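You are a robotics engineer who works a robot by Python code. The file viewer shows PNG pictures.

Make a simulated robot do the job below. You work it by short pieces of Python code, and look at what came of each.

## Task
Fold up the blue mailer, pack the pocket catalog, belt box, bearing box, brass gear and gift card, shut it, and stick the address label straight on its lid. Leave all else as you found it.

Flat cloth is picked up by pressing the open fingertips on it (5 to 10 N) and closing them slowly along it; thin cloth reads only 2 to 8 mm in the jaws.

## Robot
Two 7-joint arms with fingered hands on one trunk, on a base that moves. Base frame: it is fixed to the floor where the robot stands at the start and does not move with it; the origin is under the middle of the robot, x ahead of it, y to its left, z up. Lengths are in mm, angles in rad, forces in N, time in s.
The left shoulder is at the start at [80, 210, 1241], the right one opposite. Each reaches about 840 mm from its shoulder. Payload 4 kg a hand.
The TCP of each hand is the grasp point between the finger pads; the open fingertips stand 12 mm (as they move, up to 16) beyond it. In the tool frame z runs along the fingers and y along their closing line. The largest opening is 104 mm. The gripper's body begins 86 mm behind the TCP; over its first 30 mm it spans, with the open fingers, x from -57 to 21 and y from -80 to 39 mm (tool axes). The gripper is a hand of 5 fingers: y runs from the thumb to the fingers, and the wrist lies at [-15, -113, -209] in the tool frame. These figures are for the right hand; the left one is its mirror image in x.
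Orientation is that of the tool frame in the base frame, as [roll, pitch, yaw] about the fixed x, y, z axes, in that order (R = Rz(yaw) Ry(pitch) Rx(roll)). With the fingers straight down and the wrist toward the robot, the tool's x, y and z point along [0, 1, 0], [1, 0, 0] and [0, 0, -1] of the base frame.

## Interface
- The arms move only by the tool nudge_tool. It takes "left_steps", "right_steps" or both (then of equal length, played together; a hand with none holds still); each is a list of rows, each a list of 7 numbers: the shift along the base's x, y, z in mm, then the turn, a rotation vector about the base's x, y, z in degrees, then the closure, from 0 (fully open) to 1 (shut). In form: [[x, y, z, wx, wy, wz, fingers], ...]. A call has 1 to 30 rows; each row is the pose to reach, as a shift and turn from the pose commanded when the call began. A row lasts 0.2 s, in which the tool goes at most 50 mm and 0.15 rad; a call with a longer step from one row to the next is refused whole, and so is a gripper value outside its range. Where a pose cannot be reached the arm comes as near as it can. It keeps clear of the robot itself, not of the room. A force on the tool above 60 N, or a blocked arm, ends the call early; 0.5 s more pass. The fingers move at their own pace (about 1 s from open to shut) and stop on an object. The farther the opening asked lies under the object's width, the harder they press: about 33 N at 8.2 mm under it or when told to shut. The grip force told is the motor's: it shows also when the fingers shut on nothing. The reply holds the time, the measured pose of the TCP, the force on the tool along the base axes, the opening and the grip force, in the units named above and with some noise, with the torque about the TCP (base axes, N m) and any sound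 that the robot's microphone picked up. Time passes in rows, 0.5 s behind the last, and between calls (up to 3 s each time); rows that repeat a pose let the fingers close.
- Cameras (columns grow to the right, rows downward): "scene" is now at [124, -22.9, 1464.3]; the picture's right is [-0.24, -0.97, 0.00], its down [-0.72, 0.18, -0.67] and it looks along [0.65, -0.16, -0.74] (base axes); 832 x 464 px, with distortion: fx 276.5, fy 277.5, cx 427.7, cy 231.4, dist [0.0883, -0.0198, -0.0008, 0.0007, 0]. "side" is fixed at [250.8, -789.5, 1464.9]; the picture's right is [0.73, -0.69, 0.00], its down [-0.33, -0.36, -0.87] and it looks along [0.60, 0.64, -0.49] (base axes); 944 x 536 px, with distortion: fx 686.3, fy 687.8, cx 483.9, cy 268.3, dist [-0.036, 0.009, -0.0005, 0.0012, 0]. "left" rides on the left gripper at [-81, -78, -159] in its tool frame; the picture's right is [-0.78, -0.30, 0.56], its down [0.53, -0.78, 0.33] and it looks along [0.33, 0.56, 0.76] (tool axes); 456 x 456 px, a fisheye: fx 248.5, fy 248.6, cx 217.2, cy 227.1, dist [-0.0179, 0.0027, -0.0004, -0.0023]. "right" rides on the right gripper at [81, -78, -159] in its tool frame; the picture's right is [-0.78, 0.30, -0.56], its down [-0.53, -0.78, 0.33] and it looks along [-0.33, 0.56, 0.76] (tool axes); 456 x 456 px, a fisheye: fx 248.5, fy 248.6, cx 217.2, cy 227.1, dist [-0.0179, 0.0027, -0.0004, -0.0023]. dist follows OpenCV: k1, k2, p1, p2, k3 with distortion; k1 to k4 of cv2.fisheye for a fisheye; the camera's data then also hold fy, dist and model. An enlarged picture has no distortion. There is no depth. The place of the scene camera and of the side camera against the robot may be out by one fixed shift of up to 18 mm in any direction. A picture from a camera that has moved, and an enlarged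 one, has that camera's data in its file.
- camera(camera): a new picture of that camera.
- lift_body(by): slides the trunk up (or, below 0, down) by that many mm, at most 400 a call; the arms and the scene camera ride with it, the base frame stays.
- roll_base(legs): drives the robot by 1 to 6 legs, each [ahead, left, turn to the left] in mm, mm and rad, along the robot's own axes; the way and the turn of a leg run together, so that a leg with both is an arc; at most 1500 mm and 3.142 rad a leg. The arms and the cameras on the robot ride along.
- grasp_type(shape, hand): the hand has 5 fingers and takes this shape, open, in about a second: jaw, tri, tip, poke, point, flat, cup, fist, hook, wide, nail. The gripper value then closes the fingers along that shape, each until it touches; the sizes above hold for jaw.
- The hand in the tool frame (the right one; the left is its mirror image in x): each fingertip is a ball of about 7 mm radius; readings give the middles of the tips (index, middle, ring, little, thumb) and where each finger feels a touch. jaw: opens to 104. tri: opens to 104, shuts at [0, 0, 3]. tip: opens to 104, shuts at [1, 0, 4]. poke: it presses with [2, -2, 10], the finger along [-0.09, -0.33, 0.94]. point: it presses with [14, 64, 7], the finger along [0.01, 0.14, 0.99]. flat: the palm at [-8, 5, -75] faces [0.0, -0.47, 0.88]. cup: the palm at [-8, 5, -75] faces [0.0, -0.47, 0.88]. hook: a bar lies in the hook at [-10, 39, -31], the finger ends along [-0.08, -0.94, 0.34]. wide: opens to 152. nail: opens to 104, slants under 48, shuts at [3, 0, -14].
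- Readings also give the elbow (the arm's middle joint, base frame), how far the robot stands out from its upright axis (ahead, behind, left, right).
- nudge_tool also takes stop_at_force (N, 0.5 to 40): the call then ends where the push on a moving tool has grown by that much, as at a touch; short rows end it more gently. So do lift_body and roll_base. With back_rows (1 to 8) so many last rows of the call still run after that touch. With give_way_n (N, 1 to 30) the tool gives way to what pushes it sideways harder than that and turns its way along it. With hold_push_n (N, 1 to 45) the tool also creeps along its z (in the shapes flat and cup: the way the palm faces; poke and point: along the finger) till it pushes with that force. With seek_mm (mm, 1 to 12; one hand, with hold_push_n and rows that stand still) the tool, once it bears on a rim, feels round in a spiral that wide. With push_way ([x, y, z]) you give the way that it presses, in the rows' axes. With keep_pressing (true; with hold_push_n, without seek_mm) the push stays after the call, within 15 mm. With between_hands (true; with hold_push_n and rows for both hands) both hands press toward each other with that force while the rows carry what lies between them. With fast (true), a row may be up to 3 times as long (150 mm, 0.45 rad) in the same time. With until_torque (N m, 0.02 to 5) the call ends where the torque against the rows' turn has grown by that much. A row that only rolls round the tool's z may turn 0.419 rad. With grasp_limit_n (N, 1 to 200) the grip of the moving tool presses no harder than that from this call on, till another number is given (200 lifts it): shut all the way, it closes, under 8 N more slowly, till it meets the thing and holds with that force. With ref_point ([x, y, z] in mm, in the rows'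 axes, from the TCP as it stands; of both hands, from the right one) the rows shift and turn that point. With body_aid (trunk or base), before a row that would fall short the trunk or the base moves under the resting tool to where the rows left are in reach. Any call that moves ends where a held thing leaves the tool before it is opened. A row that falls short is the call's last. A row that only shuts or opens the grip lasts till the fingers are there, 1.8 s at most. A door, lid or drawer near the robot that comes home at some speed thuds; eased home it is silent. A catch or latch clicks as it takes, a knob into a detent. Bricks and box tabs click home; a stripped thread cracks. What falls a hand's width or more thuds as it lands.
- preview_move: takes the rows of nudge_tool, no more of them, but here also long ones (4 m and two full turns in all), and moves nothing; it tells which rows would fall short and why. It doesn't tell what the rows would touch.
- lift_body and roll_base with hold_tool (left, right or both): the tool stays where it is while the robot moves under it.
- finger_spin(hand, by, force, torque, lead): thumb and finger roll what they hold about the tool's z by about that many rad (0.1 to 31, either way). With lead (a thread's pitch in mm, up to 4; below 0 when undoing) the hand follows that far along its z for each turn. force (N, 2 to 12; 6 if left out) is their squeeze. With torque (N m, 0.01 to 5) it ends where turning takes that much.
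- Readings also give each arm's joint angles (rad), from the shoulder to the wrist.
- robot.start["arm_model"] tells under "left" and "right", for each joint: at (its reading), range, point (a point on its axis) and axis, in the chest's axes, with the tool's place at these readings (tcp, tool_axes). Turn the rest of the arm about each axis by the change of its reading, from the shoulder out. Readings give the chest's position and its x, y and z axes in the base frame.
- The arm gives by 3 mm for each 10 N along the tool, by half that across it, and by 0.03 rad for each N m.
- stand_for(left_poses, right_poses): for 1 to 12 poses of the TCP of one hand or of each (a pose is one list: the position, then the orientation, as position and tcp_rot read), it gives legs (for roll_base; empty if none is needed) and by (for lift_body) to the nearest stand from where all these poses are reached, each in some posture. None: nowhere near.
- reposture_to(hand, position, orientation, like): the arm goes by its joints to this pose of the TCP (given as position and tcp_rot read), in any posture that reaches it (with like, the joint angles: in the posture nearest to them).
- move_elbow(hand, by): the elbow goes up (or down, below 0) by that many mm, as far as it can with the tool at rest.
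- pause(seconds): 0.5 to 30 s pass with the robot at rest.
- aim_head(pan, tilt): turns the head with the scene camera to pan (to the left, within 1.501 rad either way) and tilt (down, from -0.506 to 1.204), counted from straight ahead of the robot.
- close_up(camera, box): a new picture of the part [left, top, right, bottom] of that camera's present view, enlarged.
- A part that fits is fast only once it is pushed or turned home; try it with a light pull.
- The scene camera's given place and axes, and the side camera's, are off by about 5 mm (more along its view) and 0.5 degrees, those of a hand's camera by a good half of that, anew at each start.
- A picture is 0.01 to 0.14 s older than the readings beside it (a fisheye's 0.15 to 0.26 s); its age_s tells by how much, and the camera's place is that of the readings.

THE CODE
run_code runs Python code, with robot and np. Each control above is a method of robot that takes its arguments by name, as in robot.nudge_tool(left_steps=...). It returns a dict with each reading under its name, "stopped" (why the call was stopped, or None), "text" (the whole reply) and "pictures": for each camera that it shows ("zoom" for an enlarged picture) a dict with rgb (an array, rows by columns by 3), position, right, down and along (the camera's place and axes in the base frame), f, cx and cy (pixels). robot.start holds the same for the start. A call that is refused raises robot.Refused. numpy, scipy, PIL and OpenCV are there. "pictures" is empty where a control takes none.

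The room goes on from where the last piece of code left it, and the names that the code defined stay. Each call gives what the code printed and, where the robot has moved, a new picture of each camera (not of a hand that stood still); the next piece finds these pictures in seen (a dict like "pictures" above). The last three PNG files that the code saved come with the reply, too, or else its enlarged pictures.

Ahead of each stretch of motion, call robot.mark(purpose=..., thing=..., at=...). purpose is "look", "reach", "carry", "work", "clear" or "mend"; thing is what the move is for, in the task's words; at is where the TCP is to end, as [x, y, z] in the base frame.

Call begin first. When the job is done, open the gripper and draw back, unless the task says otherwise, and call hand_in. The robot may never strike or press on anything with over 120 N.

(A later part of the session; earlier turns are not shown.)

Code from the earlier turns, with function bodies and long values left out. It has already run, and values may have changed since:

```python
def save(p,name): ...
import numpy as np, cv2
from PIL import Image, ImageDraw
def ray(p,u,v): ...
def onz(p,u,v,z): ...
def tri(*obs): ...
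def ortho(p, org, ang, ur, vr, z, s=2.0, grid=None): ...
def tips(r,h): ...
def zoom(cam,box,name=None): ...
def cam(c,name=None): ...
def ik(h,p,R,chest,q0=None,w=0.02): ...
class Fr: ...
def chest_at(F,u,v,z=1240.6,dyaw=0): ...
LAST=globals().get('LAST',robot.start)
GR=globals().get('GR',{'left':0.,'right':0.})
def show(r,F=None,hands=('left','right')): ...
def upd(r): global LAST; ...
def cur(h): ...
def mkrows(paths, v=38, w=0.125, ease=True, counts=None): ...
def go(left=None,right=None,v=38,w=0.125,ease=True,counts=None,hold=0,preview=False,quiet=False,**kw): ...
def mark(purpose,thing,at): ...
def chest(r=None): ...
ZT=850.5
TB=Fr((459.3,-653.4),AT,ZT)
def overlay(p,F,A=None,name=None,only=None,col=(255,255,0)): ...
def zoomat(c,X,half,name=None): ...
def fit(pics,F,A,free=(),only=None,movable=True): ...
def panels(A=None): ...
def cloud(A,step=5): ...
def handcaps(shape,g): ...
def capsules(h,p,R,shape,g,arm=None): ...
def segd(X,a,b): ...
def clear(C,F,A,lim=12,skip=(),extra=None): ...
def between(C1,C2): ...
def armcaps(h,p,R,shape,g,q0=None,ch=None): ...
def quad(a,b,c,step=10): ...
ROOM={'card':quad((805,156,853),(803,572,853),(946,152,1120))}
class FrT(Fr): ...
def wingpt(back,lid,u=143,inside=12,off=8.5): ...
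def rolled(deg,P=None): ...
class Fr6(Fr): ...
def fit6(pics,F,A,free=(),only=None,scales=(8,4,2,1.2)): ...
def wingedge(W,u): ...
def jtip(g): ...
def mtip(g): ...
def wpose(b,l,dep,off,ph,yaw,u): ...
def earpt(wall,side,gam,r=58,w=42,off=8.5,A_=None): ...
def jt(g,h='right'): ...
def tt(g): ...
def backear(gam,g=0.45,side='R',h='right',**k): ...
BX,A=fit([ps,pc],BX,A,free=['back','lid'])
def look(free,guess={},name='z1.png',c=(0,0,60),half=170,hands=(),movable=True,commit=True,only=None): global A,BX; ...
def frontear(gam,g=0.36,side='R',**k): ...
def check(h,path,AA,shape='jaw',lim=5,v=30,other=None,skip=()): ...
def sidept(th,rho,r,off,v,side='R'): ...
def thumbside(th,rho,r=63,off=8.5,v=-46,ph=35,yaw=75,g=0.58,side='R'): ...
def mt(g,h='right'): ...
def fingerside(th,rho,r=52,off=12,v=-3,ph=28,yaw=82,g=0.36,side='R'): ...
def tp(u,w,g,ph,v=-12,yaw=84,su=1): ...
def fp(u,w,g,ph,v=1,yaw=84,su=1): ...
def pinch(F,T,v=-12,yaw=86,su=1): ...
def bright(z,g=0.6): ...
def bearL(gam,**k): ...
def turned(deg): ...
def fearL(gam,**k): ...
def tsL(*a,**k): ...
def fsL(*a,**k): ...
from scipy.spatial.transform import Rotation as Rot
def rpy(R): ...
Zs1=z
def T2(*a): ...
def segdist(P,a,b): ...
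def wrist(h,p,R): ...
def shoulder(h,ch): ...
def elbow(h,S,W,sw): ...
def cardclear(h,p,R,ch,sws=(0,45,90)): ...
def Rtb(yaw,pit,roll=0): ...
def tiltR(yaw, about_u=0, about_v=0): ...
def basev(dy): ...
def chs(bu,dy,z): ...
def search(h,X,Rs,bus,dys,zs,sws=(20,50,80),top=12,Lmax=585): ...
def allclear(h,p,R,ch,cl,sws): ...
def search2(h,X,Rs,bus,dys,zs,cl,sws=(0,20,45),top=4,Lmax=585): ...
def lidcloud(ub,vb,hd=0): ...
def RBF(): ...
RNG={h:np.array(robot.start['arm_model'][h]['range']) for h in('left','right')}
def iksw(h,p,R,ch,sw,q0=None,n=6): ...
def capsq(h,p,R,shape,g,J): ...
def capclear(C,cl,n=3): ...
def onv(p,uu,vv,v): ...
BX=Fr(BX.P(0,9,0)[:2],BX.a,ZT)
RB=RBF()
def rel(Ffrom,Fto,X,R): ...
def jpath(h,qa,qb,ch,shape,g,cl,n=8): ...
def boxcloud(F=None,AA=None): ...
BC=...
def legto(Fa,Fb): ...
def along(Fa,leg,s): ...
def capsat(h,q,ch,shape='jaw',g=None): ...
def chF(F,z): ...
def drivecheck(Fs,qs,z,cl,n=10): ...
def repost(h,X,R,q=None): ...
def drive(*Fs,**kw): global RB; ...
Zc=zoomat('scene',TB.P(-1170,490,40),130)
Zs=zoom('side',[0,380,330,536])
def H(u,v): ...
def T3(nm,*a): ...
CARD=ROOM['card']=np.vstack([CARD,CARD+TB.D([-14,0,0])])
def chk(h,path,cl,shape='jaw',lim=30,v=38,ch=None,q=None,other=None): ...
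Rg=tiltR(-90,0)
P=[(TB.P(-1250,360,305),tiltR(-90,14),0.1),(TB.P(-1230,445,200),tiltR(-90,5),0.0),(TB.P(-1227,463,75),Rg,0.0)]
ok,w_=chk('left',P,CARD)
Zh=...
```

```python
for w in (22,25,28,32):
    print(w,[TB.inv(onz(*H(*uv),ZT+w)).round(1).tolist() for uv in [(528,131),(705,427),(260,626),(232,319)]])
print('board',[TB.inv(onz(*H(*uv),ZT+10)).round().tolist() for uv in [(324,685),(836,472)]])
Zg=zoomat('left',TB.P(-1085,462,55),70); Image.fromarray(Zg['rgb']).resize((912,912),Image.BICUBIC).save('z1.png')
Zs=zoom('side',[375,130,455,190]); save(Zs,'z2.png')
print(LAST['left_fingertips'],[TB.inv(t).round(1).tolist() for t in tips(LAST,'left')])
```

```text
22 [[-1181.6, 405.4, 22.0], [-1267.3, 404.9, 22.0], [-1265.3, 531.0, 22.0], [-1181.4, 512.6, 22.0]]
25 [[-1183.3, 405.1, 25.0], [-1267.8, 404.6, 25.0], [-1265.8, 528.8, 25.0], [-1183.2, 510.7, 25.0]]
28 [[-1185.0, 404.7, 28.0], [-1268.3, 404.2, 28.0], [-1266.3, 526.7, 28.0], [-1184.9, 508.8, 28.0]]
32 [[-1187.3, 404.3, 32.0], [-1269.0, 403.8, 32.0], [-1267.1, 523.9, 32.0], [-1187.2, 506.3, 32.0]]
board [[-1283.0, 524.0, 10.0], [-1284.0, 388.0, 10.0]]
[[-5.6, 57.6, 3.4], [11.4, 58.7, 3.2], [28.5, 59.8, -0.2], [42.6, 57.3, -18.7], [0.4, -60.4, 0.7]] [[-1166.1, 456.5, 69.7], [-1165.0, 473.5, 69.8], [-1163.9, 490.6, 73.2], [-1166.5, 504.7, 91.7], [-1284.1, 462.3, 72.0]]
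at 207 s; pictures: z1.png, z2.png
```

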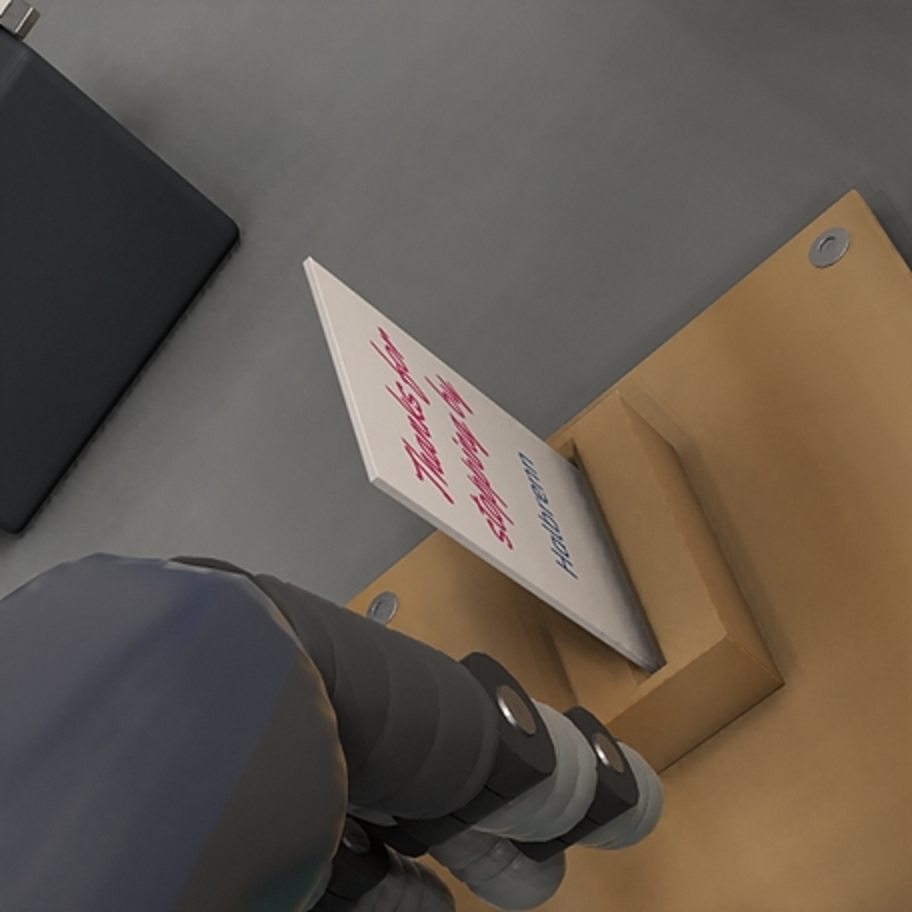

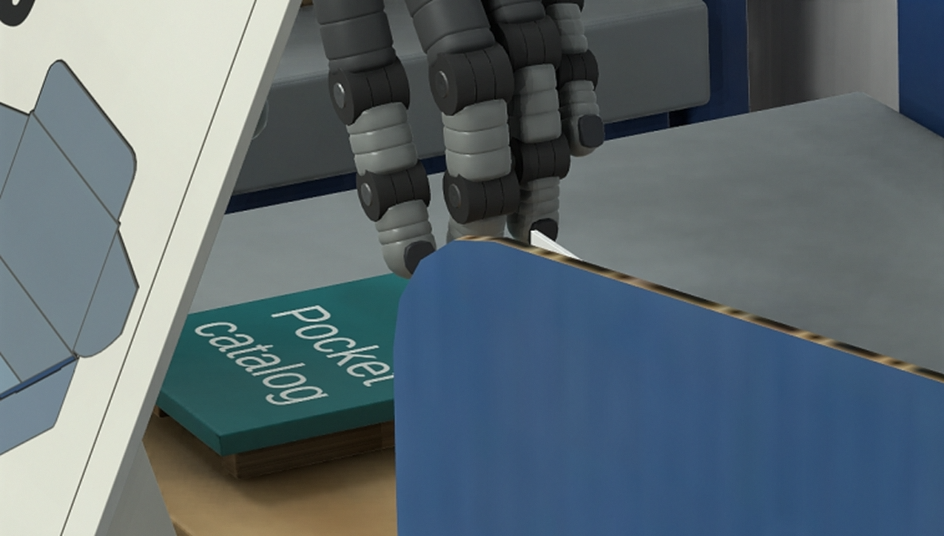

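```python
def onu(p,uu,vv,u):
    o=np.array(p['position'],float); d=ray(p,uu,vv); d=d[1] if isinstance(d,tuple) else d
    lo=TB.inv(o); ld=TB.inv(o+d)-lo; return lo+ld*(u-lo[0])/ld[0]
print(onu(Zs,220,437,-1183).round(1),onu(Zs,221,454,-1183).round(1),onu(Zs,236,478,-1193).round(1))
GIFT=[TB.inv(onz(Zg,u/2-.25,v/2-.25,ZT+92)) for u,v in[(308,258),(372,480)]]; print(np.round(GIFT,1),onv(Zg,308/2,258/2,462).round(1),onv(Zg,372/2,480/2,462).round(1))
Xg=TB.P(-1225,463,25.5)
r=go(left=[(Xg,Rg,0.0)],v=22,hold=1,quiet=True); show(r,TB,hands=('left',))
if abs(r['left_wrist_force'][2])<4:
    mark('work','pocket catalog',Xg)
    r=upd(robot.nudge_tool(left_steps=[[0,0,0,0,0,0,0.45]]*2,grasp_limit_n=16)); GR['left']=0.45; show(r,TB,hands=('left',))
Image.fromarray(np.zeros((8,8,3),np.uint8)).save('z1.png')
```

```text
[-1183.    406.     26.4] [-1183.    405.9    21.8] [-1193.    413.9    10. ]
[[-1057.4   458.6    92. ]
 [-1111.8   459.8    92. ]] [-1046.6   462.     85.7] [-1106.5   462.     88. ]
t 210.1 stopped: None
  left tcp [-1222.7   463.9    26.7] F [ 0.2  1.3 -0.4] T [0.02, -0.01, -0.01] gap 97.7 grip 0.1 q [0.41, 1.18, -1.1, 0.47, 1.64, -1.34, -1.52]
   | left joints allow a turn about the tool's z of: [0.175, -3.142]
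t 211.7 stopped: None
  left tcp [-1222.9   463.8    26.7] F [-0.3 -0.4  0.8] T [-0.02, -0.02, 0.01] gap 82.5 grip 16.1 q [0.41, 1.18, -1.1, 0.48, 1.64, -1.34, -1.52]
   | left_mean force: [0.1, 0.16, 0.21]
   | left_touch: [[-6.9, 44.5, 3.2], [10.7, 44.4, 3.4], [27.0, 43.2, 0.9], -, [0.1, -40.7, 2.0]]
   | right_mean force: [0.02, 0.03, 0.07]
   | left joints allow a turn about the tool's z of: [0.175, -3.142]
at 212 s; pictures: scene, left, side, z1.png
```

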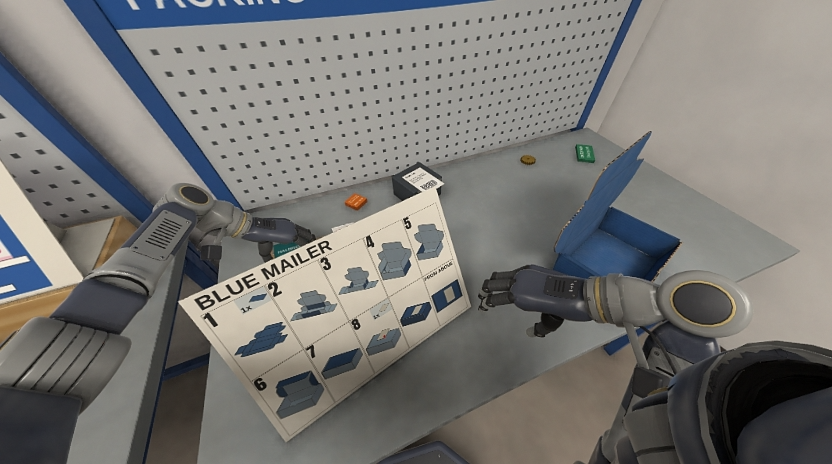

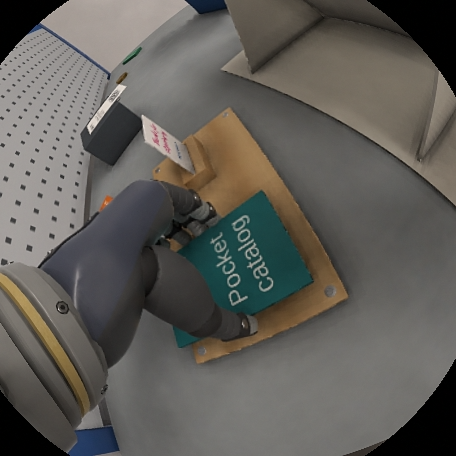

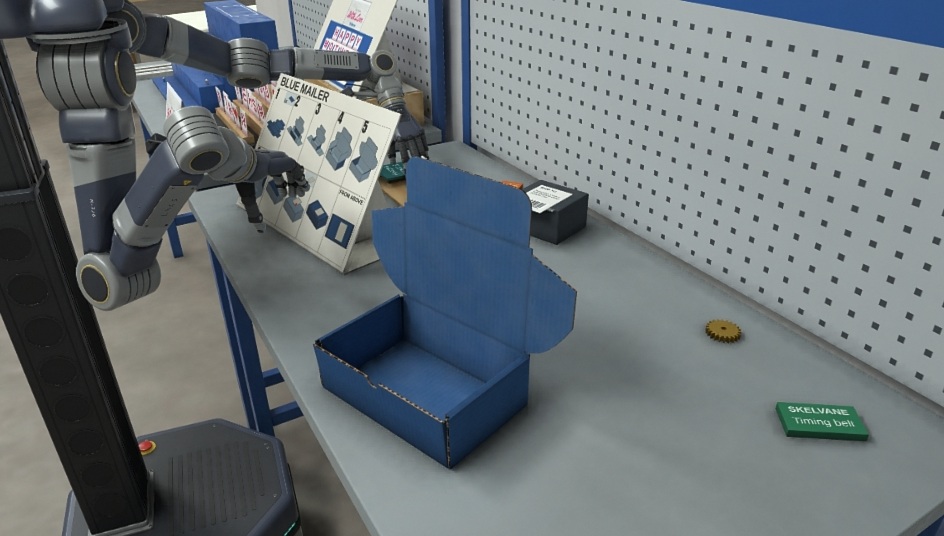

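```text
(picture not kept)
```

```python
OBS=np.vstack([CARD,BC])
SR=Fr(TB.P(-350,-168,0)[:2],TB.a+np.radians(22),ZT)
RB=RBF()
def tiltF(F,yaw,a=0,b=0):
    U=F.D([1,0,0]); V=F.D([0,1,0])
    return Rot.from_rotvec(np.radians(b)*V).as_matrix()@Rot.from_rotvec(np.radians(a)*U).as_matrix()@F.R(yaw,0,0)
P=[(TB.P(-1223,464,70),Rg,0.45),(TB.P(-1228,440,230),tiltR(-90,4),0.45),(TB.P(-1240,370,335),tiltR(-90,10),0.45),(TB.P(-1235,235,340),tiltR(-93,12),0.45),(RB.P(-140,320,290),tiltF(RB,-90,10),0.45)]
print(TB.inv(P[-1][0]).round())
chk('left',P,OBS)
def heldcheck(h,path,loc,cl,v=38):
    w=999
    for a,b,c in mkrows({h:path},v=v)[h]:
        X=a+loc@b.T; d=min(np.linalg.norm(cl-x,axis=1).min() for x in X); w=min(w,d)
    return round(w)
CATL=np.array([[x,y,5] for x in np.linspace(-60,66,8) for y in (-42,0,44)])
print('catalog clearance',heldcheck('left',P,CATL,OBS))
q=np.array(LAST['left_joint angles'])
for a,b,c in mkrows({'left':P})['left']: q=ik('left',a,b,chest(),q)[0]
drivecheck([RB,SR],{'left':q,'right':LAST['right_joint angles']},1241,OBS,n=14)
```

```text
[-1218.   149.   290.]
rows 16 worst (42, 'forearm') end q [1.19, 1.51, -1.02, 2.16, 2.04, -1.42, -0.56] elbow [-1590.    69.   362.]
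catalog clearance 32
[-1079.  -203.] -8 {'left': (98, 'littletip'), 'right': (124, 'palm')} body 48
[-1023.  -214.] -5 {'left': (117, 'littletip'), 'right': (94, 'palm')} body 62
[-967. -222.] -3 {'left': (135, 'littletip'), 'right': (63, 'little')} body 73
[-911. -229.] -1 {'left': (151, 'littletip'), 'right': (40, 'little')} body 83
[-854. -233.] 2 {'left': (166, 'littletip'), 'right': (43, 'little')} body 85
[-797. -234.] 4 {'left': (179, 'littletip'), 'right': (51, 'little')} body 84
[-741. -234.] 6 {'left': (192, 'littletip'), 'right': (56, 'thumbtip')} body 81
[-684. -231.] 8 {'left': (187, 'ringtip'), 'right': (55, 'thumbtip')} body 75
[-627. -226.] 11 {'left': (156, 'ringtip'), 'right': (55, 'thumbtip')} body 68
[-571. -219.] 13 {'left': (131, 'ringtip'), 'right': (55, 'thumbtip')} body 59
[-515. -210.] 15 {'left': (116, 'ringtip'), 'right': (52, 'thumbtip')} body 47
[-460. -198.] 17 {'left': (97, 'little'), 'right': (61, 'little')} body 34
[-404. -184.] 20 {'left': (79, 'littletip'), 'right': (56, 'little')} body 19
[-350. -168.] 22 {'left': (77, 'littletip'), 'right': (64, 'little')} body 2
at 212 s; pictures: none, as the robot has not moved
```

```python
mark('carry','pocket catalog',BX.P(-35,2,9))
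r=go(left=P,quiet=True); show(r,TB,hands=('left',))
if not r['stopped'] and r['left_finger_gap']>78:
    r=drive(SR); show(r,BX)
    r=upd(robot.aim_head(pan=-0.24,tilt=0.836)) if False else r
    print(RB.inv(np.array(r['left_elbow'])).round(),RB.inv(np.array(r['right_elbow'])).round())
Image.fromarray(np.zeros((8,8,3),np.uint8)).save('z1.png')
```

```text
t 215.4 stopped: None
  left tcp [-1220.8   145.7   291.3] F [-0.  -0.4  0.1] T [-0.03, 0.0, 0.01] gap 82.9 grip 16.3 q [1.1, 1.36, -0.9, 2.17, 1.96, -1.6, -0.5]
   | left_touch: [[-6.5, 44.3, 3.0], [10.8, 43.5, 4.1], [27.5, 44.1, 1.6], -, [1.6, -40.7, 2.0]]
   | left joints allow a turn about the tool's z of: [1.745, -0.873]
base [-352.9 -172.1    0. ] 22.1 None t 219.7
t 219.7 stopped: None
  left tcp [-138.3  -29.4  291.7] F [-0.3  0.  -0.4] T [-0.01, 0.0, 0.0] gap 83.0 grip 15.8 q [1.1, 1.36, -0.9, 2.17, 1.96, -1.6, -0.5]
  right tcp [221.3 -24.7 154.6] F [ 0.6  0.2 -0.3] T [0.0, 0.0, 0.04] gap 73.5 grip 0.0 q [1.86, 0.16, -1.06, 2.31, 1.28, -2.02, -0.87]
   | left_touch: [[-6.3, 43.4, 3.6], [10.4, 44.0, 3.9], [27.4, 44.2, 0.3], -, [1.1, -40.3, 1.9]]
[-479.  204.  319.] [237.  50.  92.]
at 220 s; pictures: scene, right, left, side, z1.png
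```

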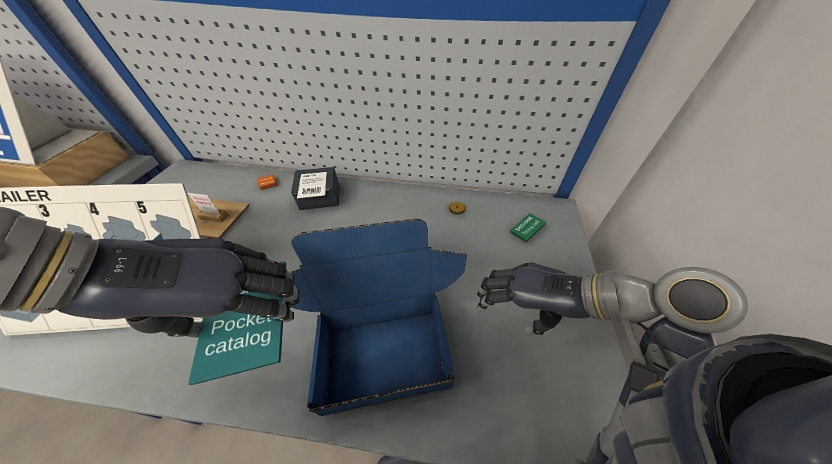

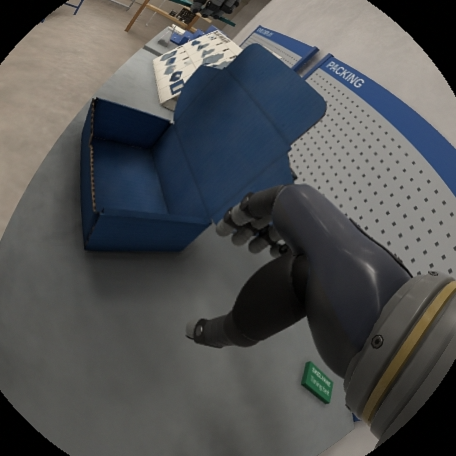

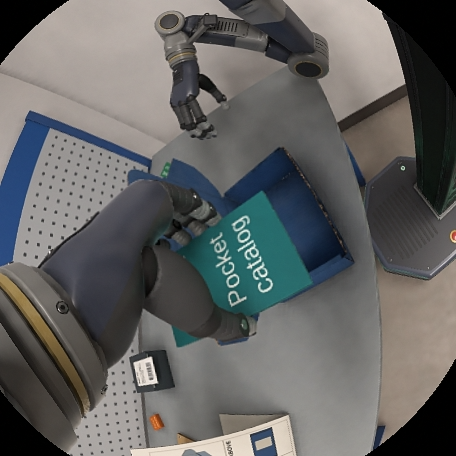

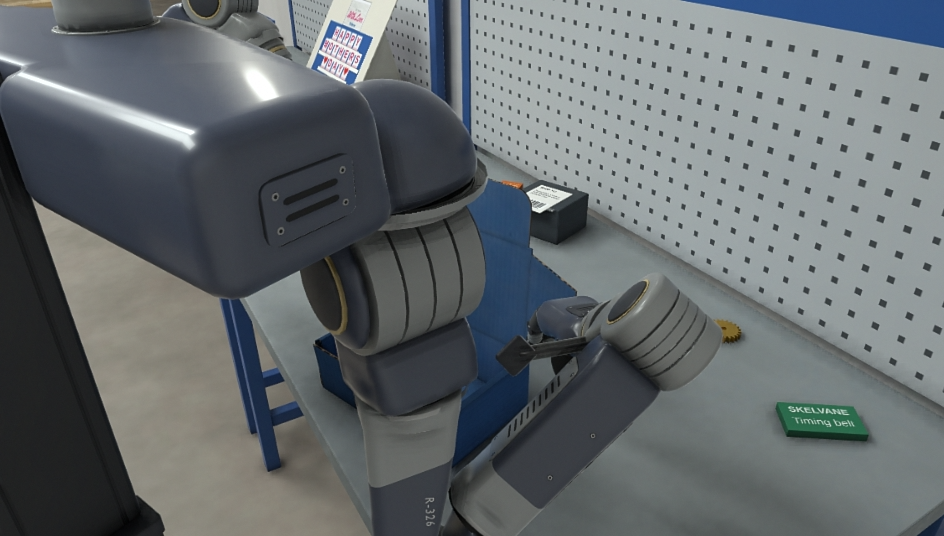

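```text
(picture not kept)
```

```python
pc=zoomat('scene',BX.P(0,20,90),230); pr_=cam('right')
F2,A2=fit([pc,pr_],BX,A,free=[],movable=True)
Image.fromarray(np.hstack([overlay(pc,BX,A)[:456],overlay(pr_,BX,A)])).save('z1.png')
Zb1=zoomat('side',TB.P(-167,569,8),70); Zb2=zoomat('scene',TB.P(-167,569,8),70)
Zg1=zoomat('side',TB.P(-372,607,8),45); Zg2=zoomat('scene',TB.P(-372,607,8),45)
Image.fromarray(np.vstack([Zb1['rgb'][:,:832],Zb2['rgb']])).save('z2.png')
Image.fromarray(np.vstack([Zg1['rgb'][:,:832],Zg2['rgb']])).save('z3.png')
print(Zb1['rgb'].shape,Zb2['rgb'].shape,Zg2['rgb'].shape)
```

```text
shift [-1. -2.] turn -0.2 {} inliers 0.38
(536, 944, 3) (461, 832, 3) (461, 832, 3)
at 220 s; pictures: z1.png, z2.png, z3.png
```

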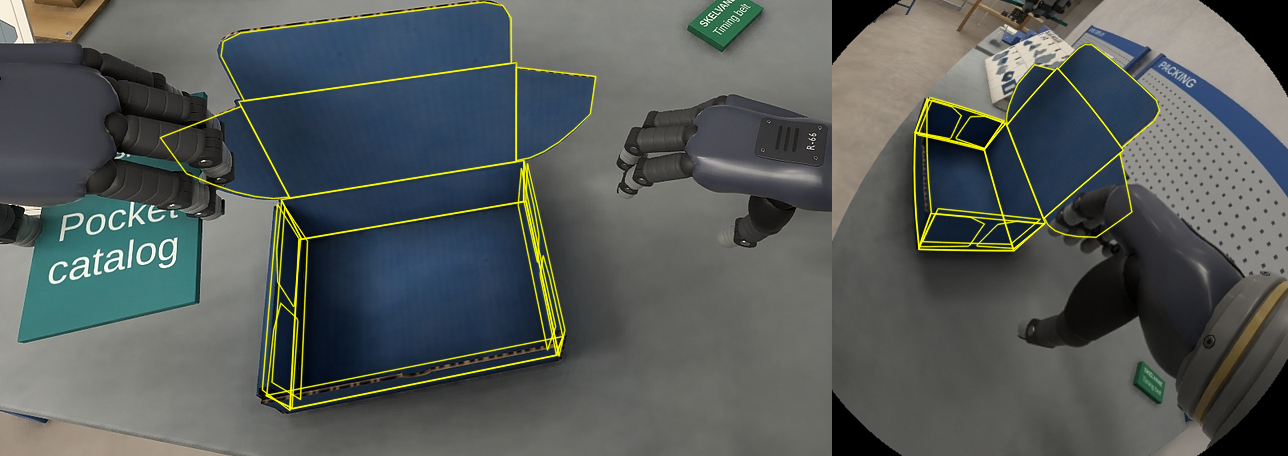

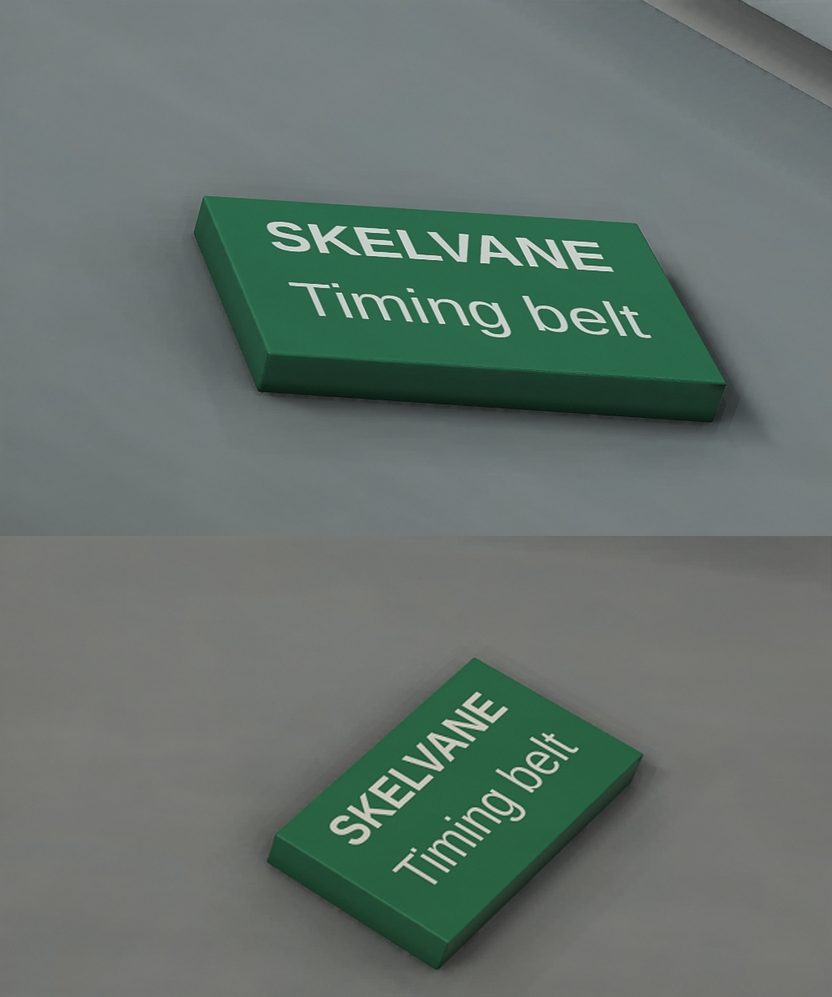

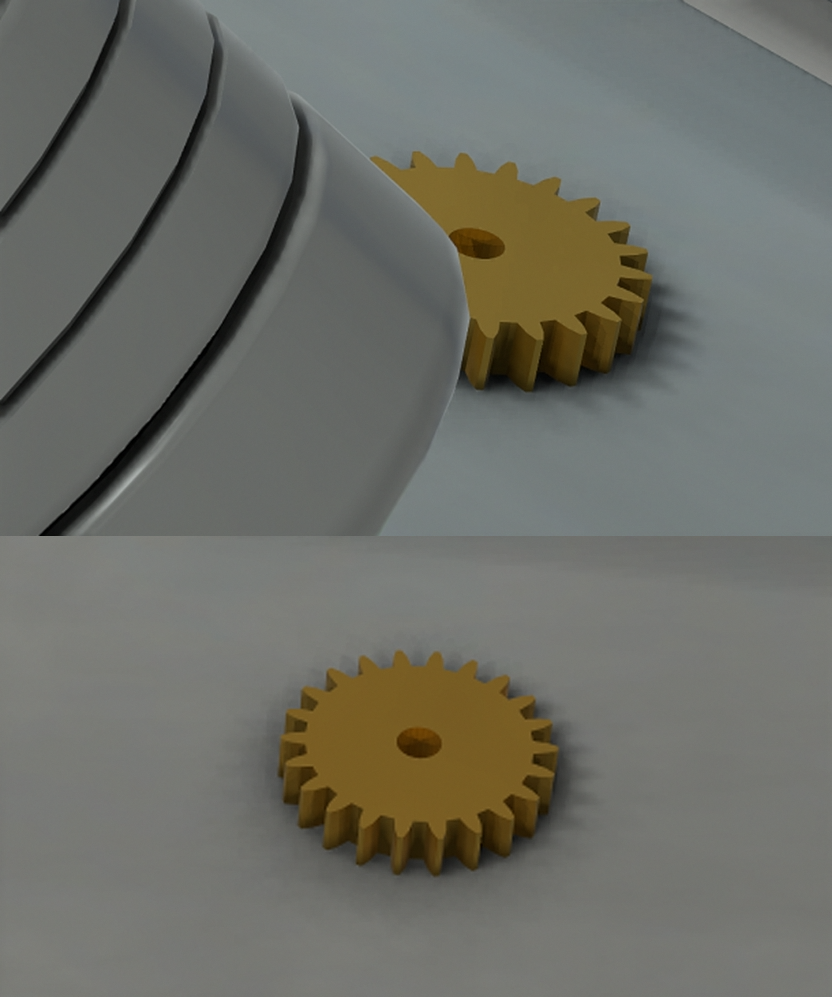

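```python
S_=[(204,196),(638,223),(726,384),(267,353)]; C_=[(275,835-536),(475,657-536),(643,755-536),(444,941-536)]
Bc=np.array([T3('belt',(Zb1,*a),(Zb2,*b)) for a,b in zip(S_,C_)])
print('bottom',T3('b',(Zb1,259,391),(Zb2,438,968-536)))
for Z,pts in((Zb1,S_),(Zb2,C_)):
    X=np.array([TB.inv(onz(Z,*a,ZT+12)) for a in pts]); d=(X[1]-X[0]+X[2]-X[3])/2; e=(X[3]-X[0]+X[2]-X[1])/2
    print(X.mean(0).round(1),np.linalg.norm(d).round(1),np.linalg.norm(e).round(1),np.degrees(np.arctan2(d[1],d[0])).round(1),np.degrees(np.arctan2(e[1],e[0])).round(1))
T3('gear',(Zg1,476,243),(Zg2,419,742-536))
print([TB.inv(onz(Zg2,u,v-536,ZT+10)).round(1) for u,v in[(419,742),(281,738),(558,748)]],TB.inv(onz(Zg1,476,243,ZT+10)).round(1))
g0=onz(Zg1,529,389,ZT); print(onv(Zg1,534,342,TB.inv(g0)[1]).round(1))
pc=zoomat('scene',BX.P(0,-70,60),90); o=overlay(pc,BX,A); Image.fromarray(o).save('z1.png')
F2,A2=fit([zoomat('scene',BX.P(0,20,90),230),pr_],BX,{**A,'front':81},free=['front','back','lid'],movable=True)
```

```text
belt [-211.6  529.4   14.8] [0.2, 0.2]
belt [-150.7  607.1   16.4] [0.6, 0.6]
belt [-107.8  573.4   16.5] [0.5, 0.5]
belt [-169.   496.7   14.6] [0.5, 0.5]
b [-168.   496.     4.3] [0.5, 0.5]
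bottom [-168.   496.     4.3]
[-161.7  555.3   12. ] 99.8 54.6 52.7 -38.0
[-158.3  555.9   12. ] 101.1 54.5 52.1 -37.7
gear [-372.1  607.8   12.8] [0.5, 0.5]
[array([-372.1,  611.7,   10. ]), array([-398.8,  608.9,   10. ]), array([-345.1,  613.9,   10. ])] [-374.5  610.6   10. ]
[-352.1  598.7    8.5]
shift [-1.3 -2. ] turn -0.24 {'front': np.float64(82.3), 'back': np.float64(85.0), 'lid': np.float64(2.3)} inliers 0.4
at 220 s; pictures: z1.png
```

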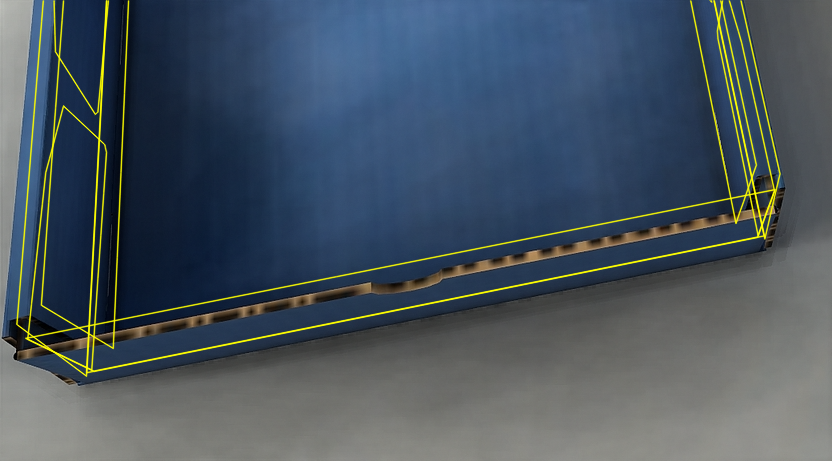

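```python
BX=F2; A.update(front=85,back=85,lid=2.3); BC=boxcloud(); OBS=np.vstack([CARD,BC])
RL=BX.R(-90,0,0)
PL=[(BX.P(-50,-12,180),tiltF(BX,-90,4),0.45),(BX.P(-38,-1,105),tiltF(BX,-90,1),0.45),(BX.P(-38,0,24),RL,0.45)]
Rb=tiltR(52.4); Xb=TB.P(-160,554,0)+Rb@np.array([4,0,0])
PR=[(TB.P(-175,330,150),tiltR(60,10),0.25),(Xb+TB.D([0,-25,95]),tiltR(54,3),0.22),(Xb+[0,0,50],Rb,0.22)]
chk('left',PL,OBS,lim=12); print(heldcheck('left',PL,CATL,BC[BC[:,2]>ZT+8])); chk('right',PR,OBS)
```

```text
[-525.  127.   24.] [(11, 'middletip'), (12, 'indextip')] 0 0 None
rows 9 worst (11, 'middletip') end q [0.93, 0.88, -1.74, 1.86, 1.29, -1.13, -0.75] elbow [-815. -135.  203.]
13
rows 13 worst (54, 'ring') end q [0.94, 1.11, -0.99, 0.73, 1.38, -1.17, -1.0] elbow [-40. 194. 248.]
at 220 s; pictures: none, as the robot has not moved
```

```python
mark('carry','pocket catalog',BX.P(-38,0,15))
r=go(left=PL,right=PR,counts=[5,4,5],quiet=True); show(r,BX,hands=('left',)); show(r,TB,hands=('right',))
if not r['stopped']:
    r=upd(robot.nudge_tool(left_steps=[[0,0,-6,0,0,0,0.45],[0,0,-11,0,0,0,0.45]],stop_at_force=2.5)); show(r,BX,hands=('left',))
Zh=zoomat('right',Xb+[0,0,10],80); Image.fromarray(Zh['rgb']).resize((912,912),Image.BICUBIC).save('z1.png')
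```

```text
t 224.3 stopped: None
  left tcp [-38.    1.5  24.2] F [-0.9  0.3 -0.3] T [-0.03, -0.01, 0.01] gap 83.0 grip 16.5 q [0.94, 0.87, -1.73, 1.87, 1.28, -1.15, -0.76]
   | left_touch: [[-6.7, 42.9, 2.7], [11.3, 43.3, 3.3], [27.5, 43.3, 1.3], -, [1.6, -41.9, 1.4]]
   | left joints allow a turn about the tool's z of: [2.967, -4.189]
   | right joints allow a turn about the tool's z of: [2.618, -0.524]
t 224.3 stopped: None
  right tcp [-161.3  550.2   49.1] F [-0.4 -0.7  0.3] T [0.01, 0.0, 0.0] gap 82.0 grip 0.2 q [0.9, 1.03, -0.74, 0.77, 1.15, -1.26, -1.01]
   | left_touch: [[-6.7, 42.9, 2.7], [11.3, 43.3, 3.3], [27.5, 43.3, 1.3], -, [1.6, -41.9, 1.4]]
   | left joints allow a turn about the tool's z of: [2.967, -4.189]
   | right joints allow a turn about the tool's z of: [2.618, -0.524]
t 225.5 stopped: stopped in row 2 (left hand): the force on the tool changed by as much as was asked; the commanded pose now lies on the row's line, as far along as the tool got
  left tcp [-37.1   1.6  15.8] F [-0.7 -0.5 -0.1] T [0.01, -0.03, 0.01] gap 82.9 grip 15.8 q [0.95, 0.86, -1.75, 1.85, 1.27, -1.13, -0.78]
   | left_touch: [[-5.6, 43.5, 2.3], [11.5, 43.0, 4.1], [27.9, 42.8, 0.8], -, [-0.2, -42.2, 1.8]]
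   | left joints allow a turn about the tool's z of: [2.967, -4.189]
   | stopped in row 2 (left hand): the force on the tool changed by as much as was asked; the commanded pose now lies on the row's line, as far along as the tool got
at 226 s; pictures: scene, right, left, side, z1.png
```

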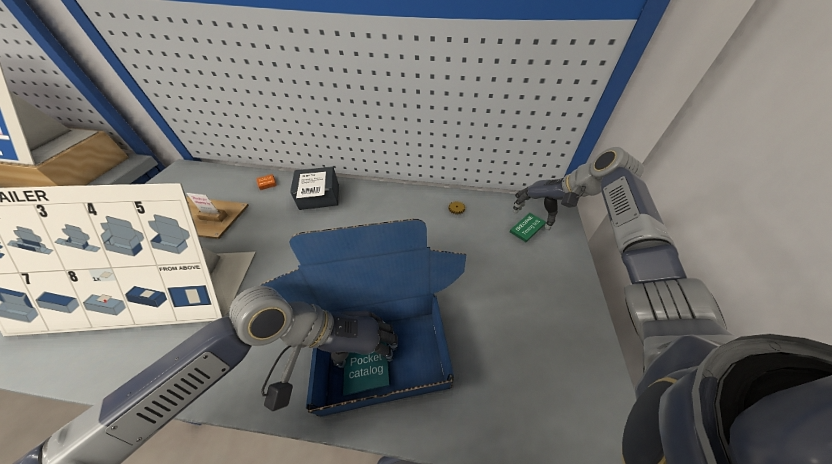

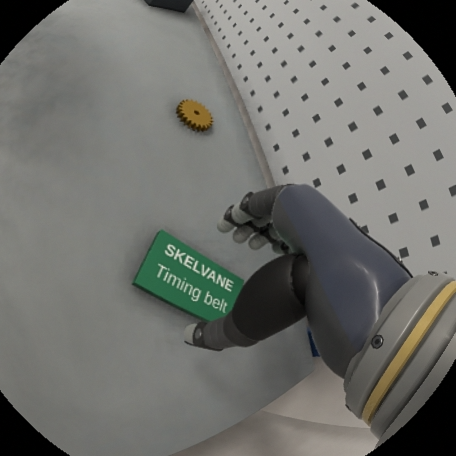

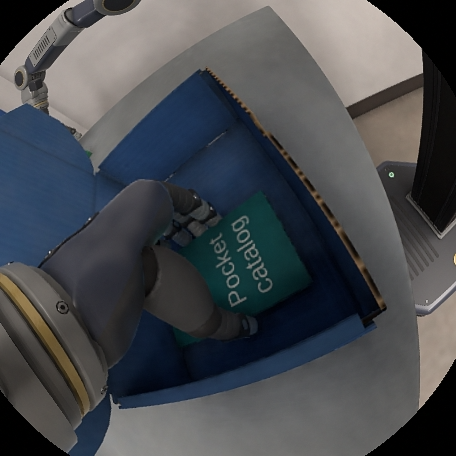

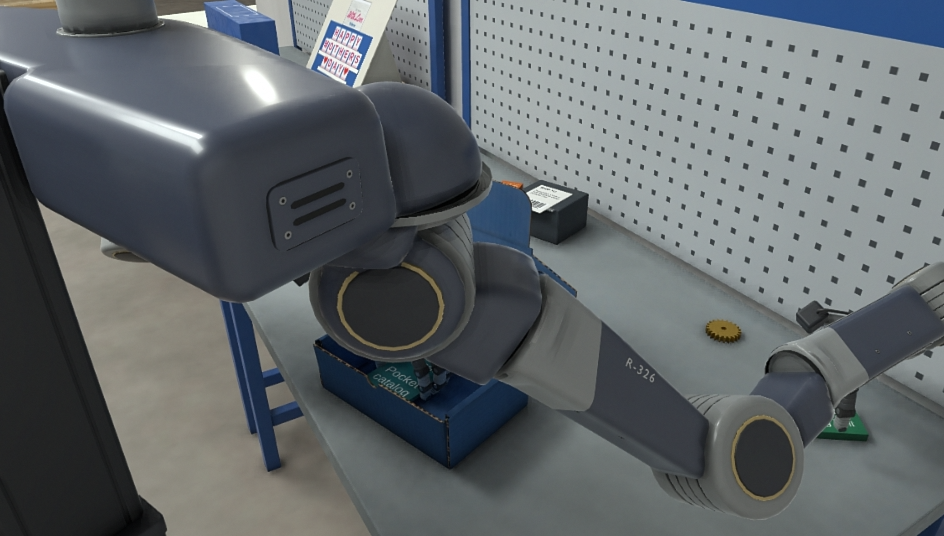

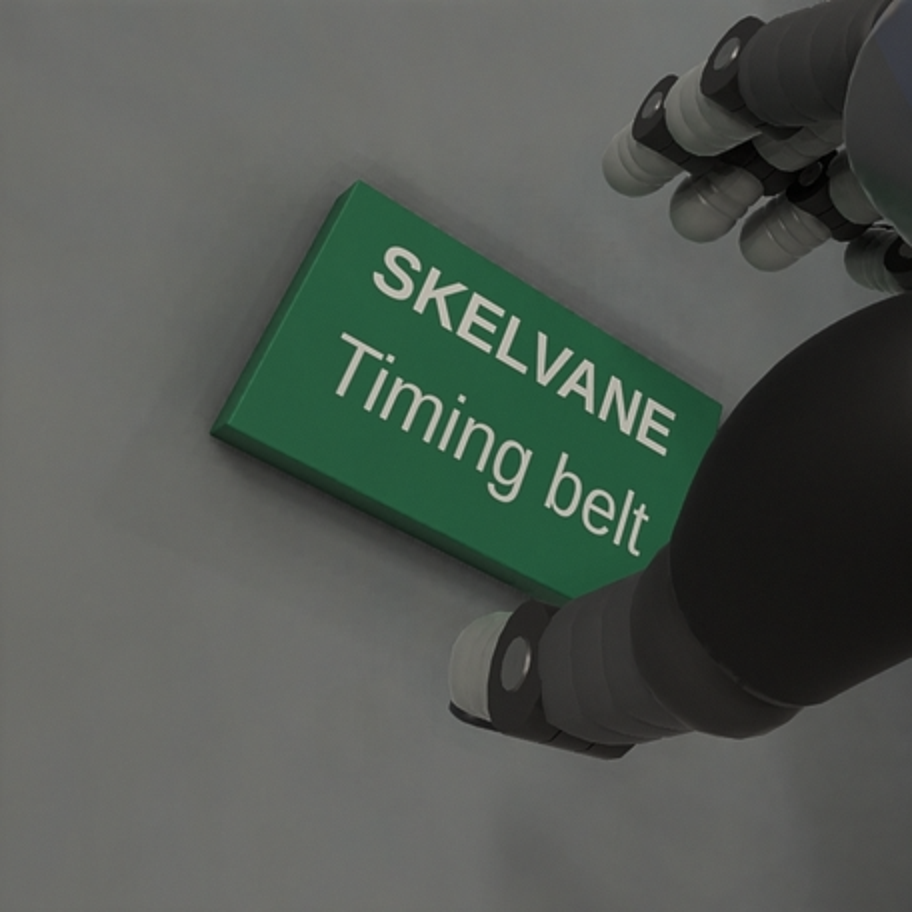

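```python
X=np.array([TB.inv(onz(*H(*uv),ZT+11)) for uv in [(359,181),(722,405),(228,431)]]); d=X[1]-X[0]; e=X[2]-X[0]
print(((X[1]+X[2])/2).round(1),np.linalg.norm(d),np.linalg.norm(e),np.degrees(np.arctan2(d[1],d[0])))
Zg=zoomat('right',TB.P(-373,610,9),45); 
im=np.asarray(Zg['rgb']).astype(int); m=(im[...,0]>90)&(im[...,0]-im[...,2]>50); print(m.sum())
Image.fromarray(Zg['rgb']).save('z1.png')
LID=BC[BC[:,2]>ZT+60]; cl=np.vstack([CARD[::3],LID[::3]])
def chb(bu,bv,dy,z): return chest_at(TB,bu,bv-7,z,np.radians(dy))
out=[]
for bu in range(-1000,-780,40):
  for bv in (-80,-40,0,30):
    for dy in (0,10,20,30):
      for z in (1300,1340,1380,1420,1460):
        ch=chb(bu,bv,dy,z)
        Rr=tiltR(41,7,-7); Xr=TB.P(-1017,632,14)
        if np.linalg.norm(wrist('right',Xr,Rr)-shoulder('right',ch))>575: continue
        L1,o1=allclear('right',Xr,Rr,ch,cl,(40,70)); L2,o2=allclear('left',TB.P(-1084,461,75),tiltR(0,-10),ch,cl,(45,75))
        if o1 and o2: out.append((min(min(o1),min(o2)),bu,bv,dy,z,L1,o1,L2,o2))
out.sort(key=lambda t:-t[0])
for t in out[:14]: print(t)
```

```text
[-157.7  554.    11. ] 100.36257414844872 55.899089139448996 52.698027465950354
22060
(25, -1000, -40, 30, 1460, 568, [28, 63], 572, [25, 40])
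(20, -1000, 0, 30, 1460, 540, [34, 80], 540, [20, 45])
(18, -1000, 30, 30, 1460, 521, [43, 93], 517, [18, 49])
(17, -1000, 0, 20, 1460, 565, [38, 74], 511, [17, 51])
(17, -1000, 30, 10, 1460, 571, [44, 77], 460, [17, 60])
(17, -1000, 30, 20, 1460, 544, [46, 88], 489, [17, 56])
(16, -960, 0, 30, 1460, 549, [49, 90], 533, [16, 42])
(14, -960, 0, 20, 1460, 575, [50, 80], 503, [14, 46])
(14, -960, 30, 30, 1460, 530, [59, 104], 509, [14, 45])
(14, -920, 0, 30, 1460, 560, [61, 96], 528, [14, 38])
(12, -960, 30, 20, 1460, 555, [59, 95], 480, [12, 51])
(11, -1000, -40, 30, 1420, 541, [16, 63], 552, [11, 34])
(11, -920, 30, 30, 1460, 542, [72, 111], 504, [11, 41])
(11, -880, 0, 30, 1460, 575, [71, 98], 527, [11, 35])
at 226 s; pictures: z1.png
```

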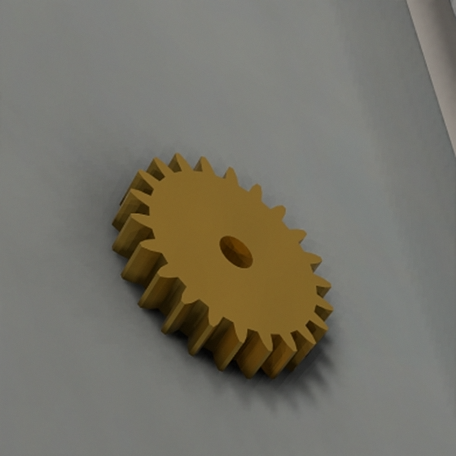

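```python
print(TB.inv(onz(Zg,236,252,ZT+9)).round(1))
pl,Rl=cur('left'); Xb=TB.P(-158,554,0)+Rb@np.array([4,0,0])
parkL=RB.P(-215,315,150); RparkL=tiltF(RB,-40,8)
PL=[(pl,Rl,0.08),(pl+[0,0,50],Rl,0.08),(BX.P(-65,-15,135),tiltF(BX,-82,4),0.2),(parkL,RparkL,0.55)]
PR=[(Xb+[0,0,24],Rb,0.22),(Xb+[0,0,12.3],Rb,0.22),(Xb+[0,0,12.3],Rb,0.72),(Xb+[0,0,12.3],Rb,0.72)]
ok,w_=chk('left',PL[1:],OBS,lim=12)
if ok:
    mark('reach','belt box',Xb+[0,0,12])
    r=go(left=PL,right=PR,counts=[2,2,3,5],quiet=True,grasp_limit_n=16); show(r,BX,hands=('left',)); show(r,TB,hands=('right',))
Image.fromarray(np.zeros((8,8,3),np.uint8)).save('z1.png')
```

```text
[-372.4  609.6    9. ]
[-530.  123.   83.] [(9, 'thumbtip'), (16, 'thumb')] 0 0 None
rows 12 worst (9, 'thumbtip') end q [1.72, 1.85, -1.99, 2.47, 1.16, -0.35, 0.21] elbow [-818. -336.  481.]
t 229.2 stopped: None
  left tcp [-204.6  -38.1  149.5] F [0.1 0.5 0.6] T [-0.02, -0.03, -0.02] gap 46.8 grip 0.0 q [1.86, 1.55, -1.85, 2.48, 1.28, -0.65, -0.04]
   | right_touch: [[6.0, 26.1, 4.1], [-11.1, 25.4, 4.1], [-27.3, 24.9, 1.2], -, [0.3, -29.6, 3.0]]
   | left joints allow a turn about the tool's z of: [4.014, 0.0]
   | right joints allow a turn about the tool's z of: [2.618, -0.349]
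t 229.2 stopped: None
  right tcp [-159.3  550.    12.6] F [ 0.7 -0.4 -0.5] T [-0.04, -0.01, 0.01] gap 46.6 grip 15.9 q [0.87, 1.0, -0.74, 0.69, 1.17, -1.2, -1.08]
   | right_touch: [[6.0, 26.1, 4.1], [-11.1, 25.4, 4.1], [-27.3, 24.9, 1.2], -, [0.3, -29.6, 3.0]]
   | left joints allow a turn about the tool's z of: [4.014, 0.0]
   | right joints allow a turn about the tool's z of: [2.618, -0.349]
at 229 s; pictures: scene, right, left, side, z1.png
```

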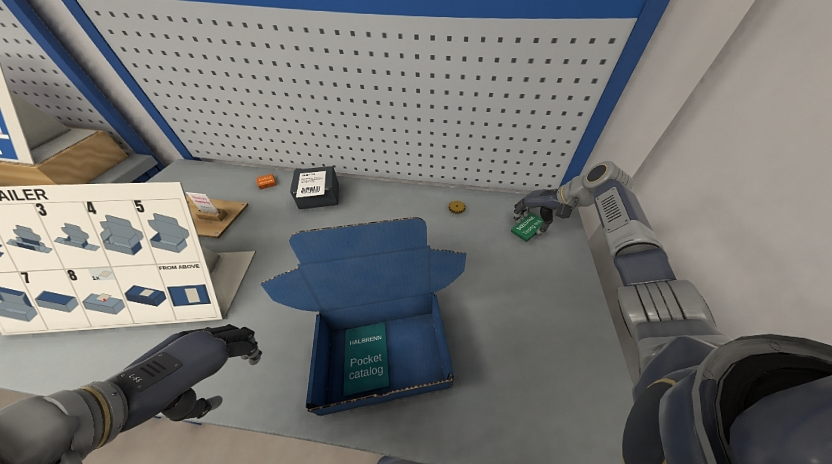

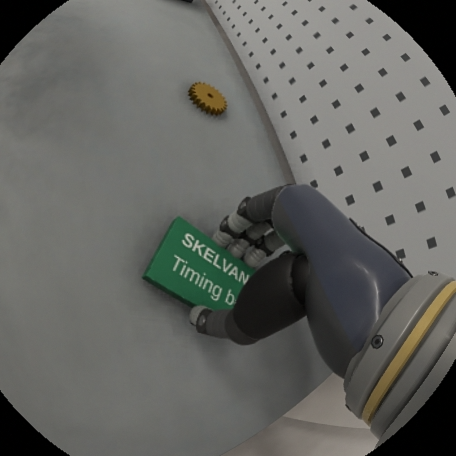

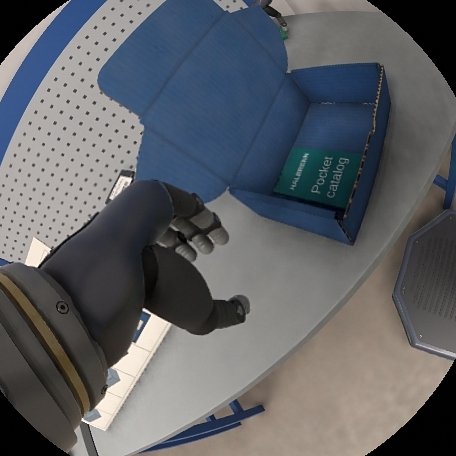

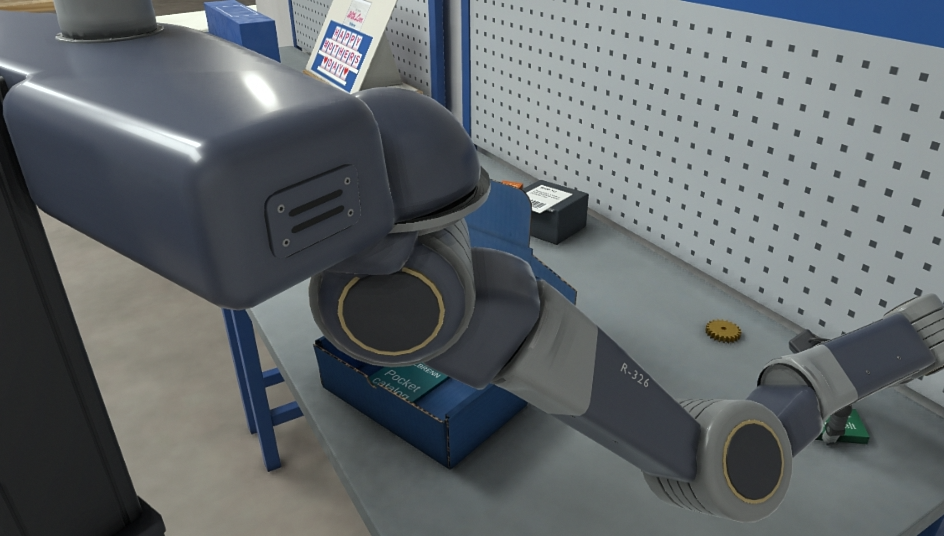

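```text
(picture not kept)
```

```python
print(LAST['right_fingertips'])
pc=zoomat('scene',BX.P(0,0,20),130); o=ortho(pc,BX.P(0,0,0)[:2],BX.a,(-130,130),(-90,90),ZT+8,s=3,grid=20); Image.fromarray(bright({'rgb':o})).save('z1.png')
pr,Rr=cur('right')
for ub in (46,50,54):
  for b in (0,-4):
    C,q=armcaps('right',BX.P(ub,-4,15.5),tiltF(BX,90,0,b),'jaw',0.38); print(ub,b,capclear([c for c in C if 'tip' not in c[0]],BC[BC[:,2]>ZT+12]))
```

```text
[[6.5, 29.5, 4.3], [-10.9, 29.9, 4.3], [-27.0, 29.6, 0.1], [-42.1, 27.5, -12.4], [0.2, -34.2, 2.4]]
46 0 [(15, 'thumb'), (17, 'thumbbase'), (23, 'wrist')]
46 -4 [(16, 'thumb'), (21, 'thumbbase'), (25, 'wrist')]
50 0 [(11, 'thumb'), (13, 'thumbbase'), (24, 'wrist')]
50 -4 [(12, 'thumb'), (17, 'thumbbase'), (25, 'wrist')]
54 0 [(7, 'thumb'), (9, 'thumbbase'), (24, 'wrist')]
54 -4 [(8, 'thumb'), (13, 'thumbbase'), (25, 'wrist')]
at 229 s; pictures: z1.png
```

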